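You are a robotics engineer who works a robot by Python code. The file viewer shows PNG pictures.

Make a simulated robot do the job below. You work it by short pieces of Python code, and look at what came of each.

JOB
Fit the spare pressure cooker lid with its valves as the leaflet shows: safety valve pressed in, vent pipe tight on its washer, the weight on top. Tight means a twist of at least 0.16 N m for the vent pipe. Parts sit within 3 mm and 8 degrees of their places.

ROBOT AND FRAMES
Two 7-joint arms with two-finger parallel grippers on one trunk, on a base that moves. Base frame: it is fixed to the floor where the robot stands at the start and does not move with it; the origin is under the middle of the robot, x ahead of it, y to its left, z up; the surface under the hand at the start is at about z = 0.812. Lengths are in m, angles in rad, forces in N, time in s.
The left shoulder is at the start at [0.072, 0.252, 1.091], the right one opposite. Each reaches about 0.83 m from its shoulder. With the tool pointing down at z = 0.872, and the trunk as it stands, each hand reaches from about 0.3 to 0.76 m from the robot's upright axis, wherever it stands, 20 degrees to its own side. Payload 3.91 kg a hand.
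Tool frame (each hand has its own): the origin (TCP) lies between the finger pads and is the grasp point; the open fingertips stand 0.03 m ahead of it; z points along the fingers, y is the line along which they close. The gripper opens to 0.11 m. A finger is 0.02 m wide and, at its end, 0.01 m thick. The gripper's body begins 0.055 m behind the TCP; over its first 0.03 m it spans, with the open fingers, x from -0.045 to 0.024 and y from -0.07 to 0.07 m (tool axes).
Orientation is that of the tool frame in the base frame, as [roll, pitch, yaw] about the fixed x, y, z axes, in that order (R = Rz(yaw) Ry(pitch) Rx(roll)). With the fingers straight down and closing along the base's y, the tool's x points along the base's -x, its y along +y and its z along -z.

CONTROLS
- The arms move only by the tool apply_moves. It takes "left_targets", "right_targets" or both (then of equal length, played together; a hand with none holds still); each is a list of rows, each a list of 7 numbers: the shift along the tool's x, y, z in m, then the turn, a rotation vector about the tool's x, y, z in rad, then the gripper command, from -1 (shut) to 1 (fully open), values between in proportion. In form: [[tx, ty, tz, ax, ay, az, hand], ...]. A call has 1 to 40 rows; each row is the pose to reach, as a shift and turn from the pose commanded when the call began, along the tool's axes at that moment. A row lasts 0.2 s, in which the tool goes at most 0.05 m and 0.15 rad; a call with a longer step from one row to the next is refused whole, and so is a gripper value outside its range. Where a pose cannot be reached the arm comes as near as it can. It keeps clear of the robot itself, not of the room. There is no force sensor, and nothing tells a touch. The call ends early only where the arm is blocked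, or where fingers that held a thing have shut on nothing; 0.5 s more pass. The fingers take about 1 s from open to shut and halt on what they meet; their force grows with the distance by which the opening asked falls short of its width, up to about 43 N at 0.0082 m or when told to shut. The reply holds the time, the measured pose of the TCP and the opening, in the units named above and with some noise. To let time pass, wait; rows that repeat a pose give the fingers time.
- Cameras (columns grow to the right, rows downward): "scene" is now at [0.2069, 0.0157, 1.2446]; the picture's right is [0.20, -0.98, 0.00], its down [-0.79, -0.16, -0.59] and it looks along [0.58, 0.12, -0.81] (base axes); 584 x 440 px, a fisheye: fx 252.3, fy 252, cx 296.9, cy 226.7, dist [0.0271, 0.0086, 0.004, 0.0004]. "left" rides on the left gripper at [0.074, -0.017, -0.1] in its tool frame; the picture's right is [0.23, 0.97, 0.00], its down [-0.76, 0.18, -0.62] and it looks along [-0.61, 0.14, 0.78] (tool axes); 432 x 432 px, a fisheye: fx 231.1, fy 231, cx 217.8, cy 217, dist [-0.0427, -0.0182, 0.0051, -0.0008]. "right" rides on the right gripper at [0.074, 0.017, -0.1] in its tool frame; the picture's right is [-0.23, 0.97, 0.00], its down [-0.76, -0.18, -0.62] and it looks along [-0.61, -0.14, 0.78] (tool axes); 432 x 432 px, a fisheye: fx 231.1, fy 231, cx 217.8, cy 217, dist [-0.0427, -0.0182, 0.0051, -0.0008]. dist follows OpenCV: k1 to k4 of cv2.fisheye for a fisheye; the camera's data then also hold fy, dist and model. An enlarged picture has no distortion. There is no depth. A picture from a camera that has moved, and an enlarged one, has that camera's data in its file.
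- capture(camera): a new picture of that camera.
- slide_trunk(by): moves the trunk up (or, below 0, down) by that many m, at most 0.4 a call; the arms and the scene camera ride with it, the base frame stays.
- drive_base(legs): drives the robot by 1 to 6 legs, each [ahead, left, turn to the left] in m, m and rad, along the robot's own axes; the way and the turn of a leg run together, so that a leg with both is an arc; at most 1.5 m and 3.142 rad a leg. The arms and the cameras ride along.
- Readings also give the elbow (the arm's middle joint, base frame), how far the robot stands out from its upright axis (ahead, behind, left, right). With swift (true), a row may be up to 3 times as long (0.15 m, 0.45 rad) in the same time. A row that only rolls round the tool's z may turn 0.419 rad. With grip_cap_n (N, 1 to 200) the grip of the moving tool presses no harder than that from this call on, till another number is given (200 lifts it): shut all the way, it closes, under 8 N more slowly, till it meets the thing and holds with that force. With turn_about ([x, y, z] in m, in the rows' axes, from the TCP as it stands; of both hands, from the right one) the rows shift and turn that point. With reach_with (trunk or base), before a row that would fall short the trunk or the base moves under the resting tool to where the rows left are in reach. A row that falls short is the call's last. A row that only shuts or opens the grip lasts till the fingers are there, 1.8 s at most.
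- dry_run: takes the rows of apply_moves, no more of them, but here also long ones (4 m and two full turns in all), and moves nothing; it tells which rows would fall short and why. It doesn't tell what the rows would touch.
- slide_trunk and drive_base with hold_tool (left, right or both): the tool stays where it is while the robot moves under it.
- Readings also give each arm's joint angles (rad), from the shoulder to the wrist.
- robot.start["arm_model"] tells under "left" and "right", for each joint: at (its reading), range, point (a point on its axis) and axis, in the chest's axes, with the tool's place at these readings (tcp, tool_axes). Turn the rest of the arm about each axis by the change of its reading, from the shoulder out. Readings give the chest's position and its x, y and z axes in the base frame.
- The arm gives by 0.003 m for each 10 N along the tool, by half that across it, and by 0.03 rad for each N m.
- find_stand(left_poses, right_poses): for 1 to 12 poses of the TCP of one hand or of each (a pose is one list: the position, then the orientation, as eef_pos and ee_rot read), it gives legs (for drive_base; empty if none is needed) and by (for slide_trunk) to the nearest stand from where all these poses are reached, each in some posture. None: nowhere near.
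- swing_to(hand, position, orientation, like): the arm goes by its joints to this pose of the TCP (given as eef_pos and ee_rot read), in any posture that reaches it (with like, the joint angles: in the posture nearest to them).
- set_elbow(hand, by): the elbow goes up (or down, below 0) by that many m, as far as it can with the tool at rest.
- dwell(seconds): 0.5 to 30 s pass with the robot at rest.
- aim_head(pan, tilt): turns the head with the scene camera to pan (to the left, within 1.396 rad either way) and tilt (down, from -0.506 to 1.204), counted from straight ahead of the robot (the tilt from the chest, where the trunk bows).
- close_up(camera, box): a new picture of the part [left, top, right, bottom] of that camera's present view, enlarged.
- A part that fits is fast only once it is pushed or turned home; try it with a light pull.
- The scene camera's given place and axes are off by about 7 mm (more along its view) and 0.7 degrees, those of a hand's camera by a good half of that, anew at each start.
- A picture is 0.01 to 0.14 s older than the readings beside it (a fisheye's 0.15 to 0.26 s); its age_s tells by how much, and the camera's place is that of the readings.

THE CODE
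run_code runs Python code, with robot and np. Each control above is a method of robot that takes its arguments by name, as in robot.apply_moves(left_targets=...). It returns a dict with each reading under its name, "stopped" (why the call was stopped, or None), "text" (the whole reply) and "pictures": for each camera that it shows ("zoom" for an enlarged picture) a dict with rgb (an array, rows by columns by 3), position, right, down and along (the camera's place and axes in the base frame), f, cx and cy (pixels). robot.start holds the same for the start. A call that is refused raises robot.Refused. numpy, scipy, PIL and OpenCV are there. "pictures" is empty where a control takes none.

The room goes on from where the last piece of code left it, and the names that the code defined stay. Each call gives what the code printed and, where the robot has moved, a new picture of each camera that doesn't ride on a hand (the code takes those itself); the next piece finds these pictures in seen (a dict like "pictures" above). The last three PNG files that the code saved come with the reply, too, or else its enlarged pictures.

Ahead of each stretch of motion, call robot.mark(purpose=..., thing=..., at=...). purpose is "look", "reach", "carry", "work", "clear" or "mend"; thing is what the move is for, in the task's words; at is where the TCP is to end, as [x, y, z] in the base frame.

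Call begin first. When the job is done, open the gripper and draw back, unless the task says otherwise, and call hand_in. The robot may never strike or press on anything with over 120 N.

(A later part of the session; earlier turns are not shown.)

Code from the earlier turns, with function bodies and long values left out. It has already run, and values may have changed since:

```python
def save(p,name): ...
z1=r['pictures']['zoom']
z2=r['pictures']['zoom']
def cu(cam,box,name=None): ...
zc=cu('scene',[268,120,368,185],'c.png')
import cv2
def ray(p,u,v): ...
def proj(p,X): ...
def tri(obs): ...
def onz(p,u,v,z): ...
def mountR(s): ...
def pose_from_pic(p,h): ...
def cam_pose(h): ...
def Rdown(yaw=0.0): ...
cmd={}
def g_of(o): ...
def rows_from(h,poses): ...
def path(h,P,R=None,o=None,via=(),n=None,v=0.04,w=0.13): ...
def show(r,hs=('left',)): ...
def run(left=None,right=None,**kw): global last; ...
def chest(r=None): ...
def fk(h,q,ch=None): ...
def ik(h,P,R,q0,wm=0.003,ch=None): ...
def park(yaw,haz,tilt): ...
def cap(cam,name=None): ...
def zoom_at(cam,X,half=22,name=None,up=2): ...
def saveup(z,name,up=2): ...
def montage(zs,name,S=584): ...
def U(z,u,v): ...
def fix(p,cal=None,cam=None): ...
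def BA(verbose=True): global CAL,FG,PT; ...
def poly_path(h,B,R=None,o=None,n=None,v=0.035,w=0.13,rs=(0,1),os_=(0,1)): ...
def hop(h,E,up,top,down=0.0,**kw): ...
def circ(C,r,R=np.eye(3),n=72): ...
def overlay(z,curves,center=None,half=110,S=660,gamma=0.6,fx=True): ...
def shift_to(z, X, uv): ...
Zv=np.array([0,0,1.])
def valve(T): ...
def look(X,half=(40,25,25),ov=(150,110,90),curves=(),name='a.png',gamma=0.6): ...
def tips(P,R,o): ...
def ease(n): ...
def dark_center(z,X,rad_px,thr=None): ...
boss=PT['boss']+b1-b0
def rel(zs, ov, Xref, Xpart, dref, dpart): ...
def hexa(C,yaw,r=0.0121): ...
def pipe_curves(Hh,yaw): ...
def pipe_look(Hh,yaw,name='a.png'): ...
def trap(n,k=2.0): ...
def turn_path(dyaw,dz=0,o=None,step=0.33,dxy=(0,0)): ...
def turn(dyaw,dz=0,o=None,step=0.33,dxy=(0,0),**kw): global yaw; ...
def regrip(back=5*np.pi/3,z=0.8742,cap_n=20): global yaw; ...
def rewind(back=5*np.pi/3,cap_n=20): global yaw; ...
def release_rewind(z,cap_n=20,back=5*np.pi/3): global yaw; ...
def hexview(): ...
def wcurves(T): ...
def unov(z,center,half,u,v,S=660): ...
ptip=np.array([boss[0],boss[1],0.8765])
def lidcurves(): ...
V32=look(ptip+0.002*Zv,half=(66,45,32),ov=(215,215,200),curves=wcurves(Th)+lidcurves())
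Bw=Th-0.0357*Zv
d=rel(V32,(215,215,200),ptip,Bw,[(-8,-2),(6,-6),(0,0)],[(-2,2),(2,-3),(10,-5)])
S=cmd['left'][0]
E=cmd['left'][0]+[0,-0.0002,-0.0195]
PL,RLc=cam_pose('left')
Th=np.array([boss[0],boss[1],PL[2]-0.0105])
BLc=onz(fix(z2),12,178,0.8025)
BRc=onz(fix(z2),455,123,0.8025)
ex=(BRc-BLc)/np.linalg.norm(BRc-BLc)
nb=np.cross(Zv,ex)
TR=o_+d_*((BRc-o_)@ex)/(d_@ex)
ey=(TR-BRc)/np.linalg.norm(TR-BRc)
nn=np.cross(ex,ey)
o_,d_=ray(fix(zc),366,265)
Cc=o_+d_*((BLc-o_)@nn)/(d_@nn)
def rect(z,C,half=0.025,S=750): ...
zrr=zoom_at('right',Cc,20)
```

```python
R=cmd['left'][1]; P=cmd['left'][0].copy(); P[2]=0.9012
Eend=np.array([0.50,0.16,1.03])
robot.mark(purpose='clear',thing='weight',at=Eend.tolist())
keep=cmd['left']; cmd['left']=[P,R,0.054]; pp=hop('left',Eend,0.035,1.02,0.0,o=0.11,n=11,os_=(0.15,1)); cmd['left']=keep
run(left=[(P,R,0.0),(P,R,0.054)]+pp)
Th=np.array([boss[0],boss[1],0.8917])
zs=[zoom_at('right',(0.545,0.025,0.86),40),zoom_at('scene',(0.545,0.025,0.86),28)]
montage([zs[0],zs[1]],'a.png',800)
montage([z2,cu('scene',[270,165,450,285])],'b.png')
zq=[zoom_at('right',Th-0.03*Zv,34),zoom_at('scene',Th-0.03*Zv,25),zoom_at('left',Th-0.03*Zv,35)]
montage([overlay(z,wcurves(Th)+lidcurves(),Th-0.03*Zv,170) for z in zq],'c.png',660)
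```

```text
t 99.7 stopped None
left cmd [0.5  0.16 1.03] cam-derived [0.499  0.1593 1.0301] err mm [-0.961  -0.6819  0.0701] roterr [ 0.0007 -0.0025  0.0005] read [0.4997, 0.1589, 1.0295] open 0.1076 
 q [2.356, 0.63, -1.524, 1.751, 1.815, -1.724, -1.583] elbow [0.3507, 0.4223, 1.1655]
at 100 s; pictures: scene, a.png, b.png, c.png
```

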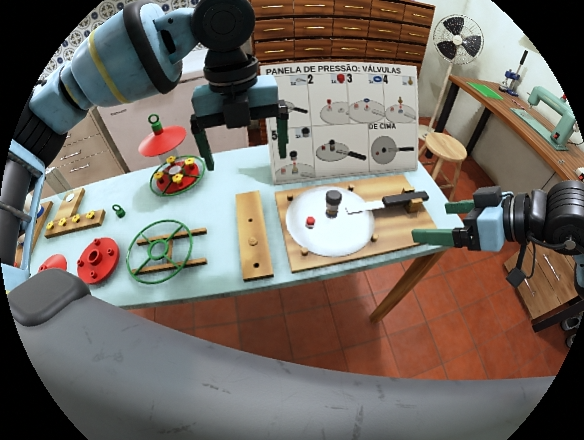

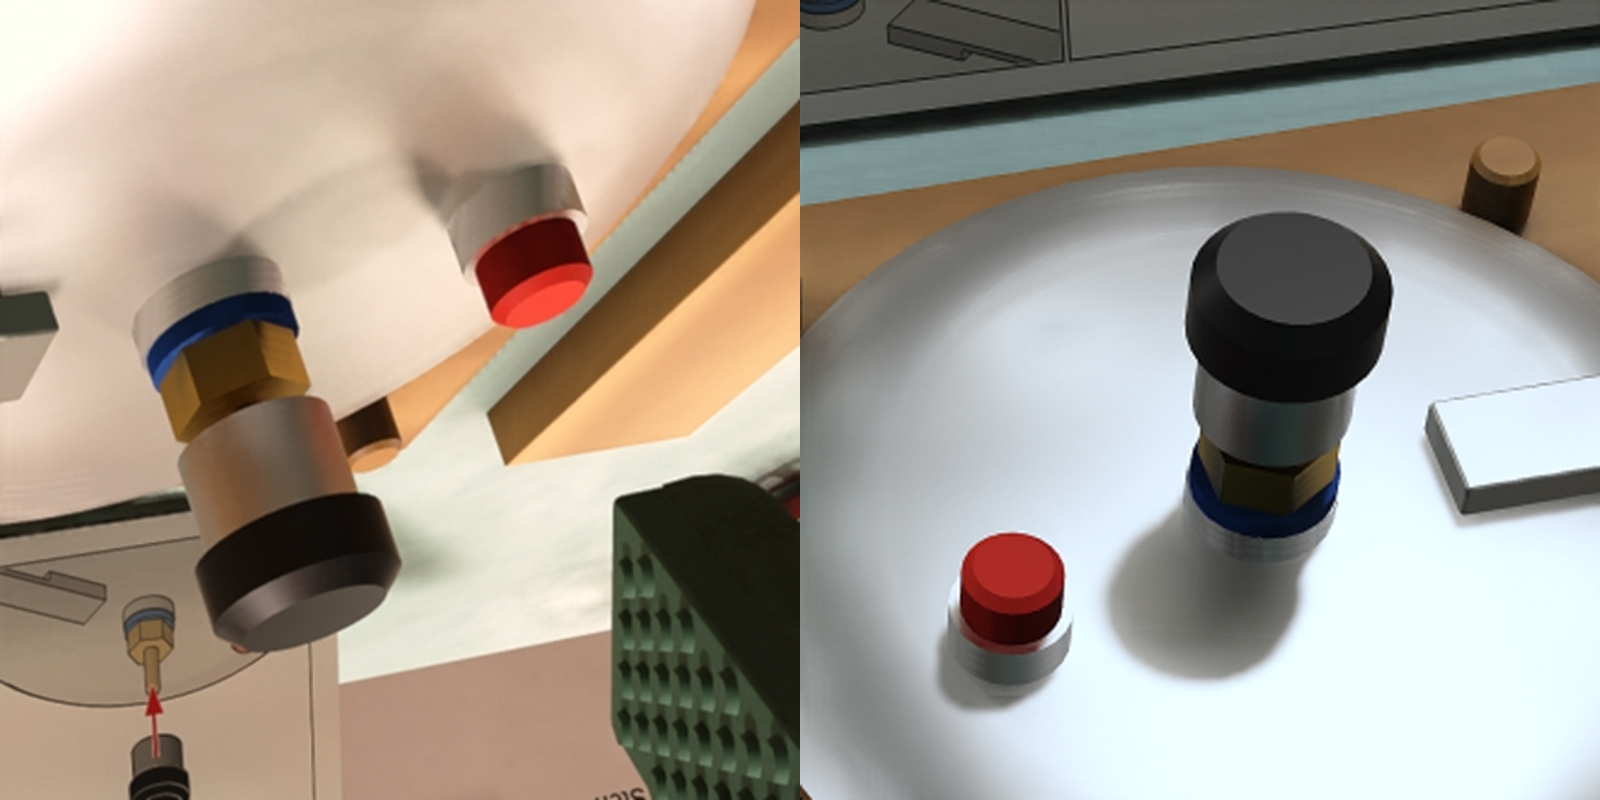

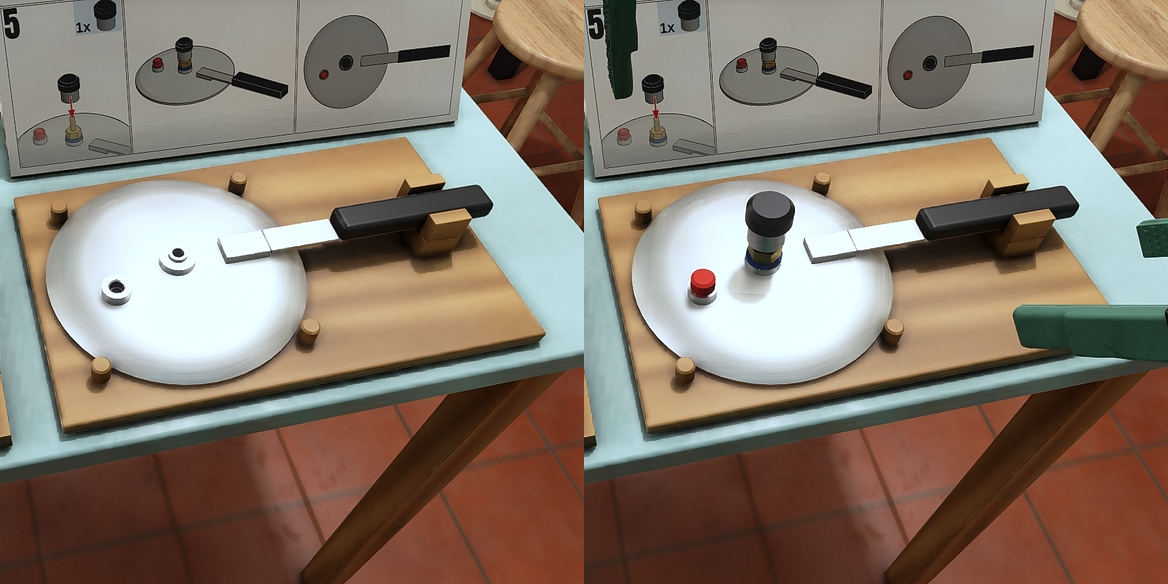

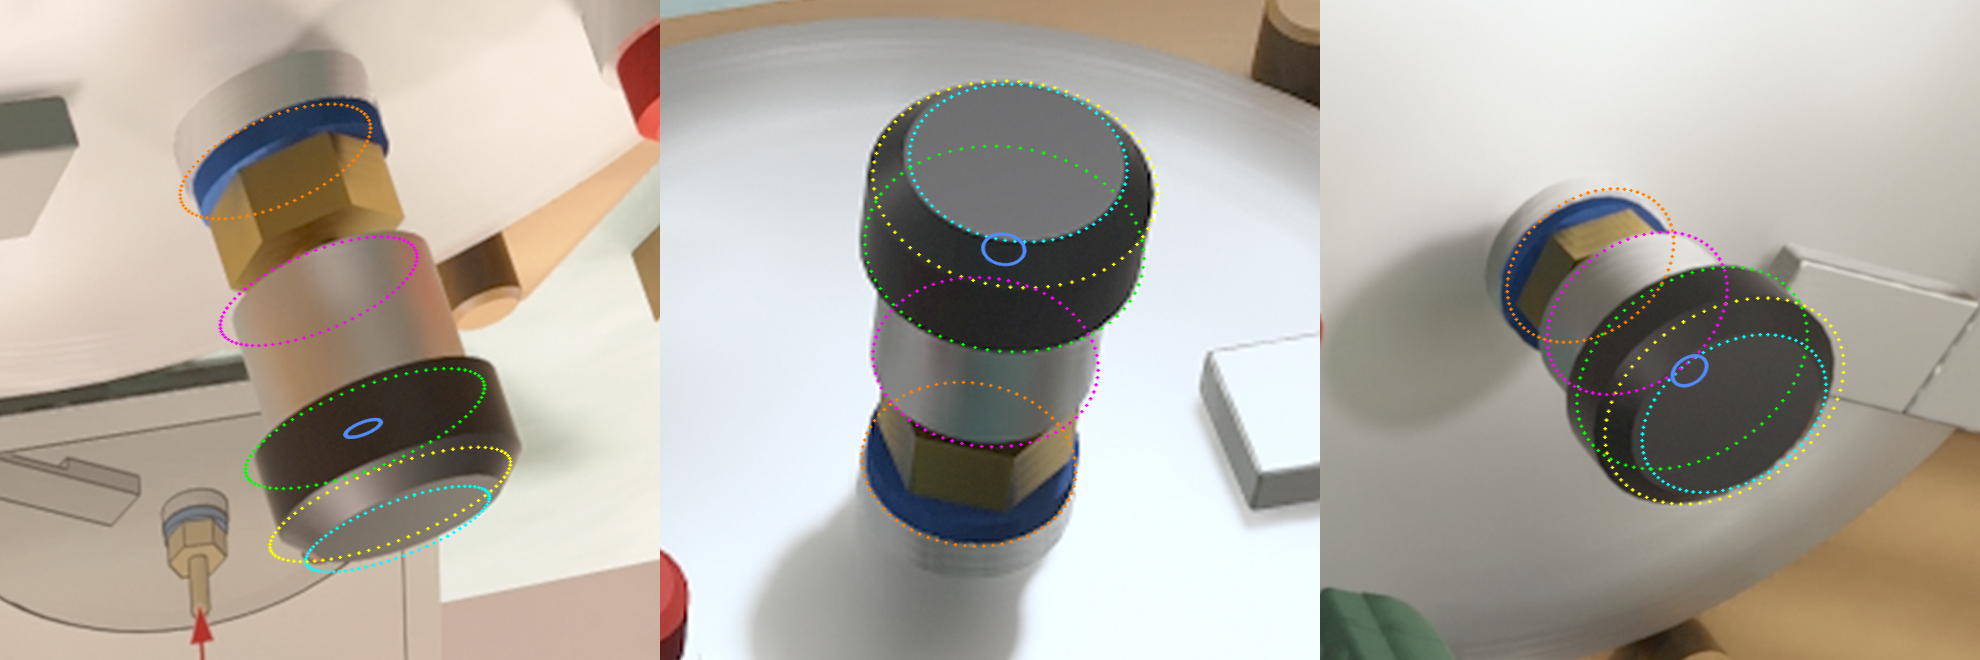

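Request:
hand_in()

```text
Handed in.
```

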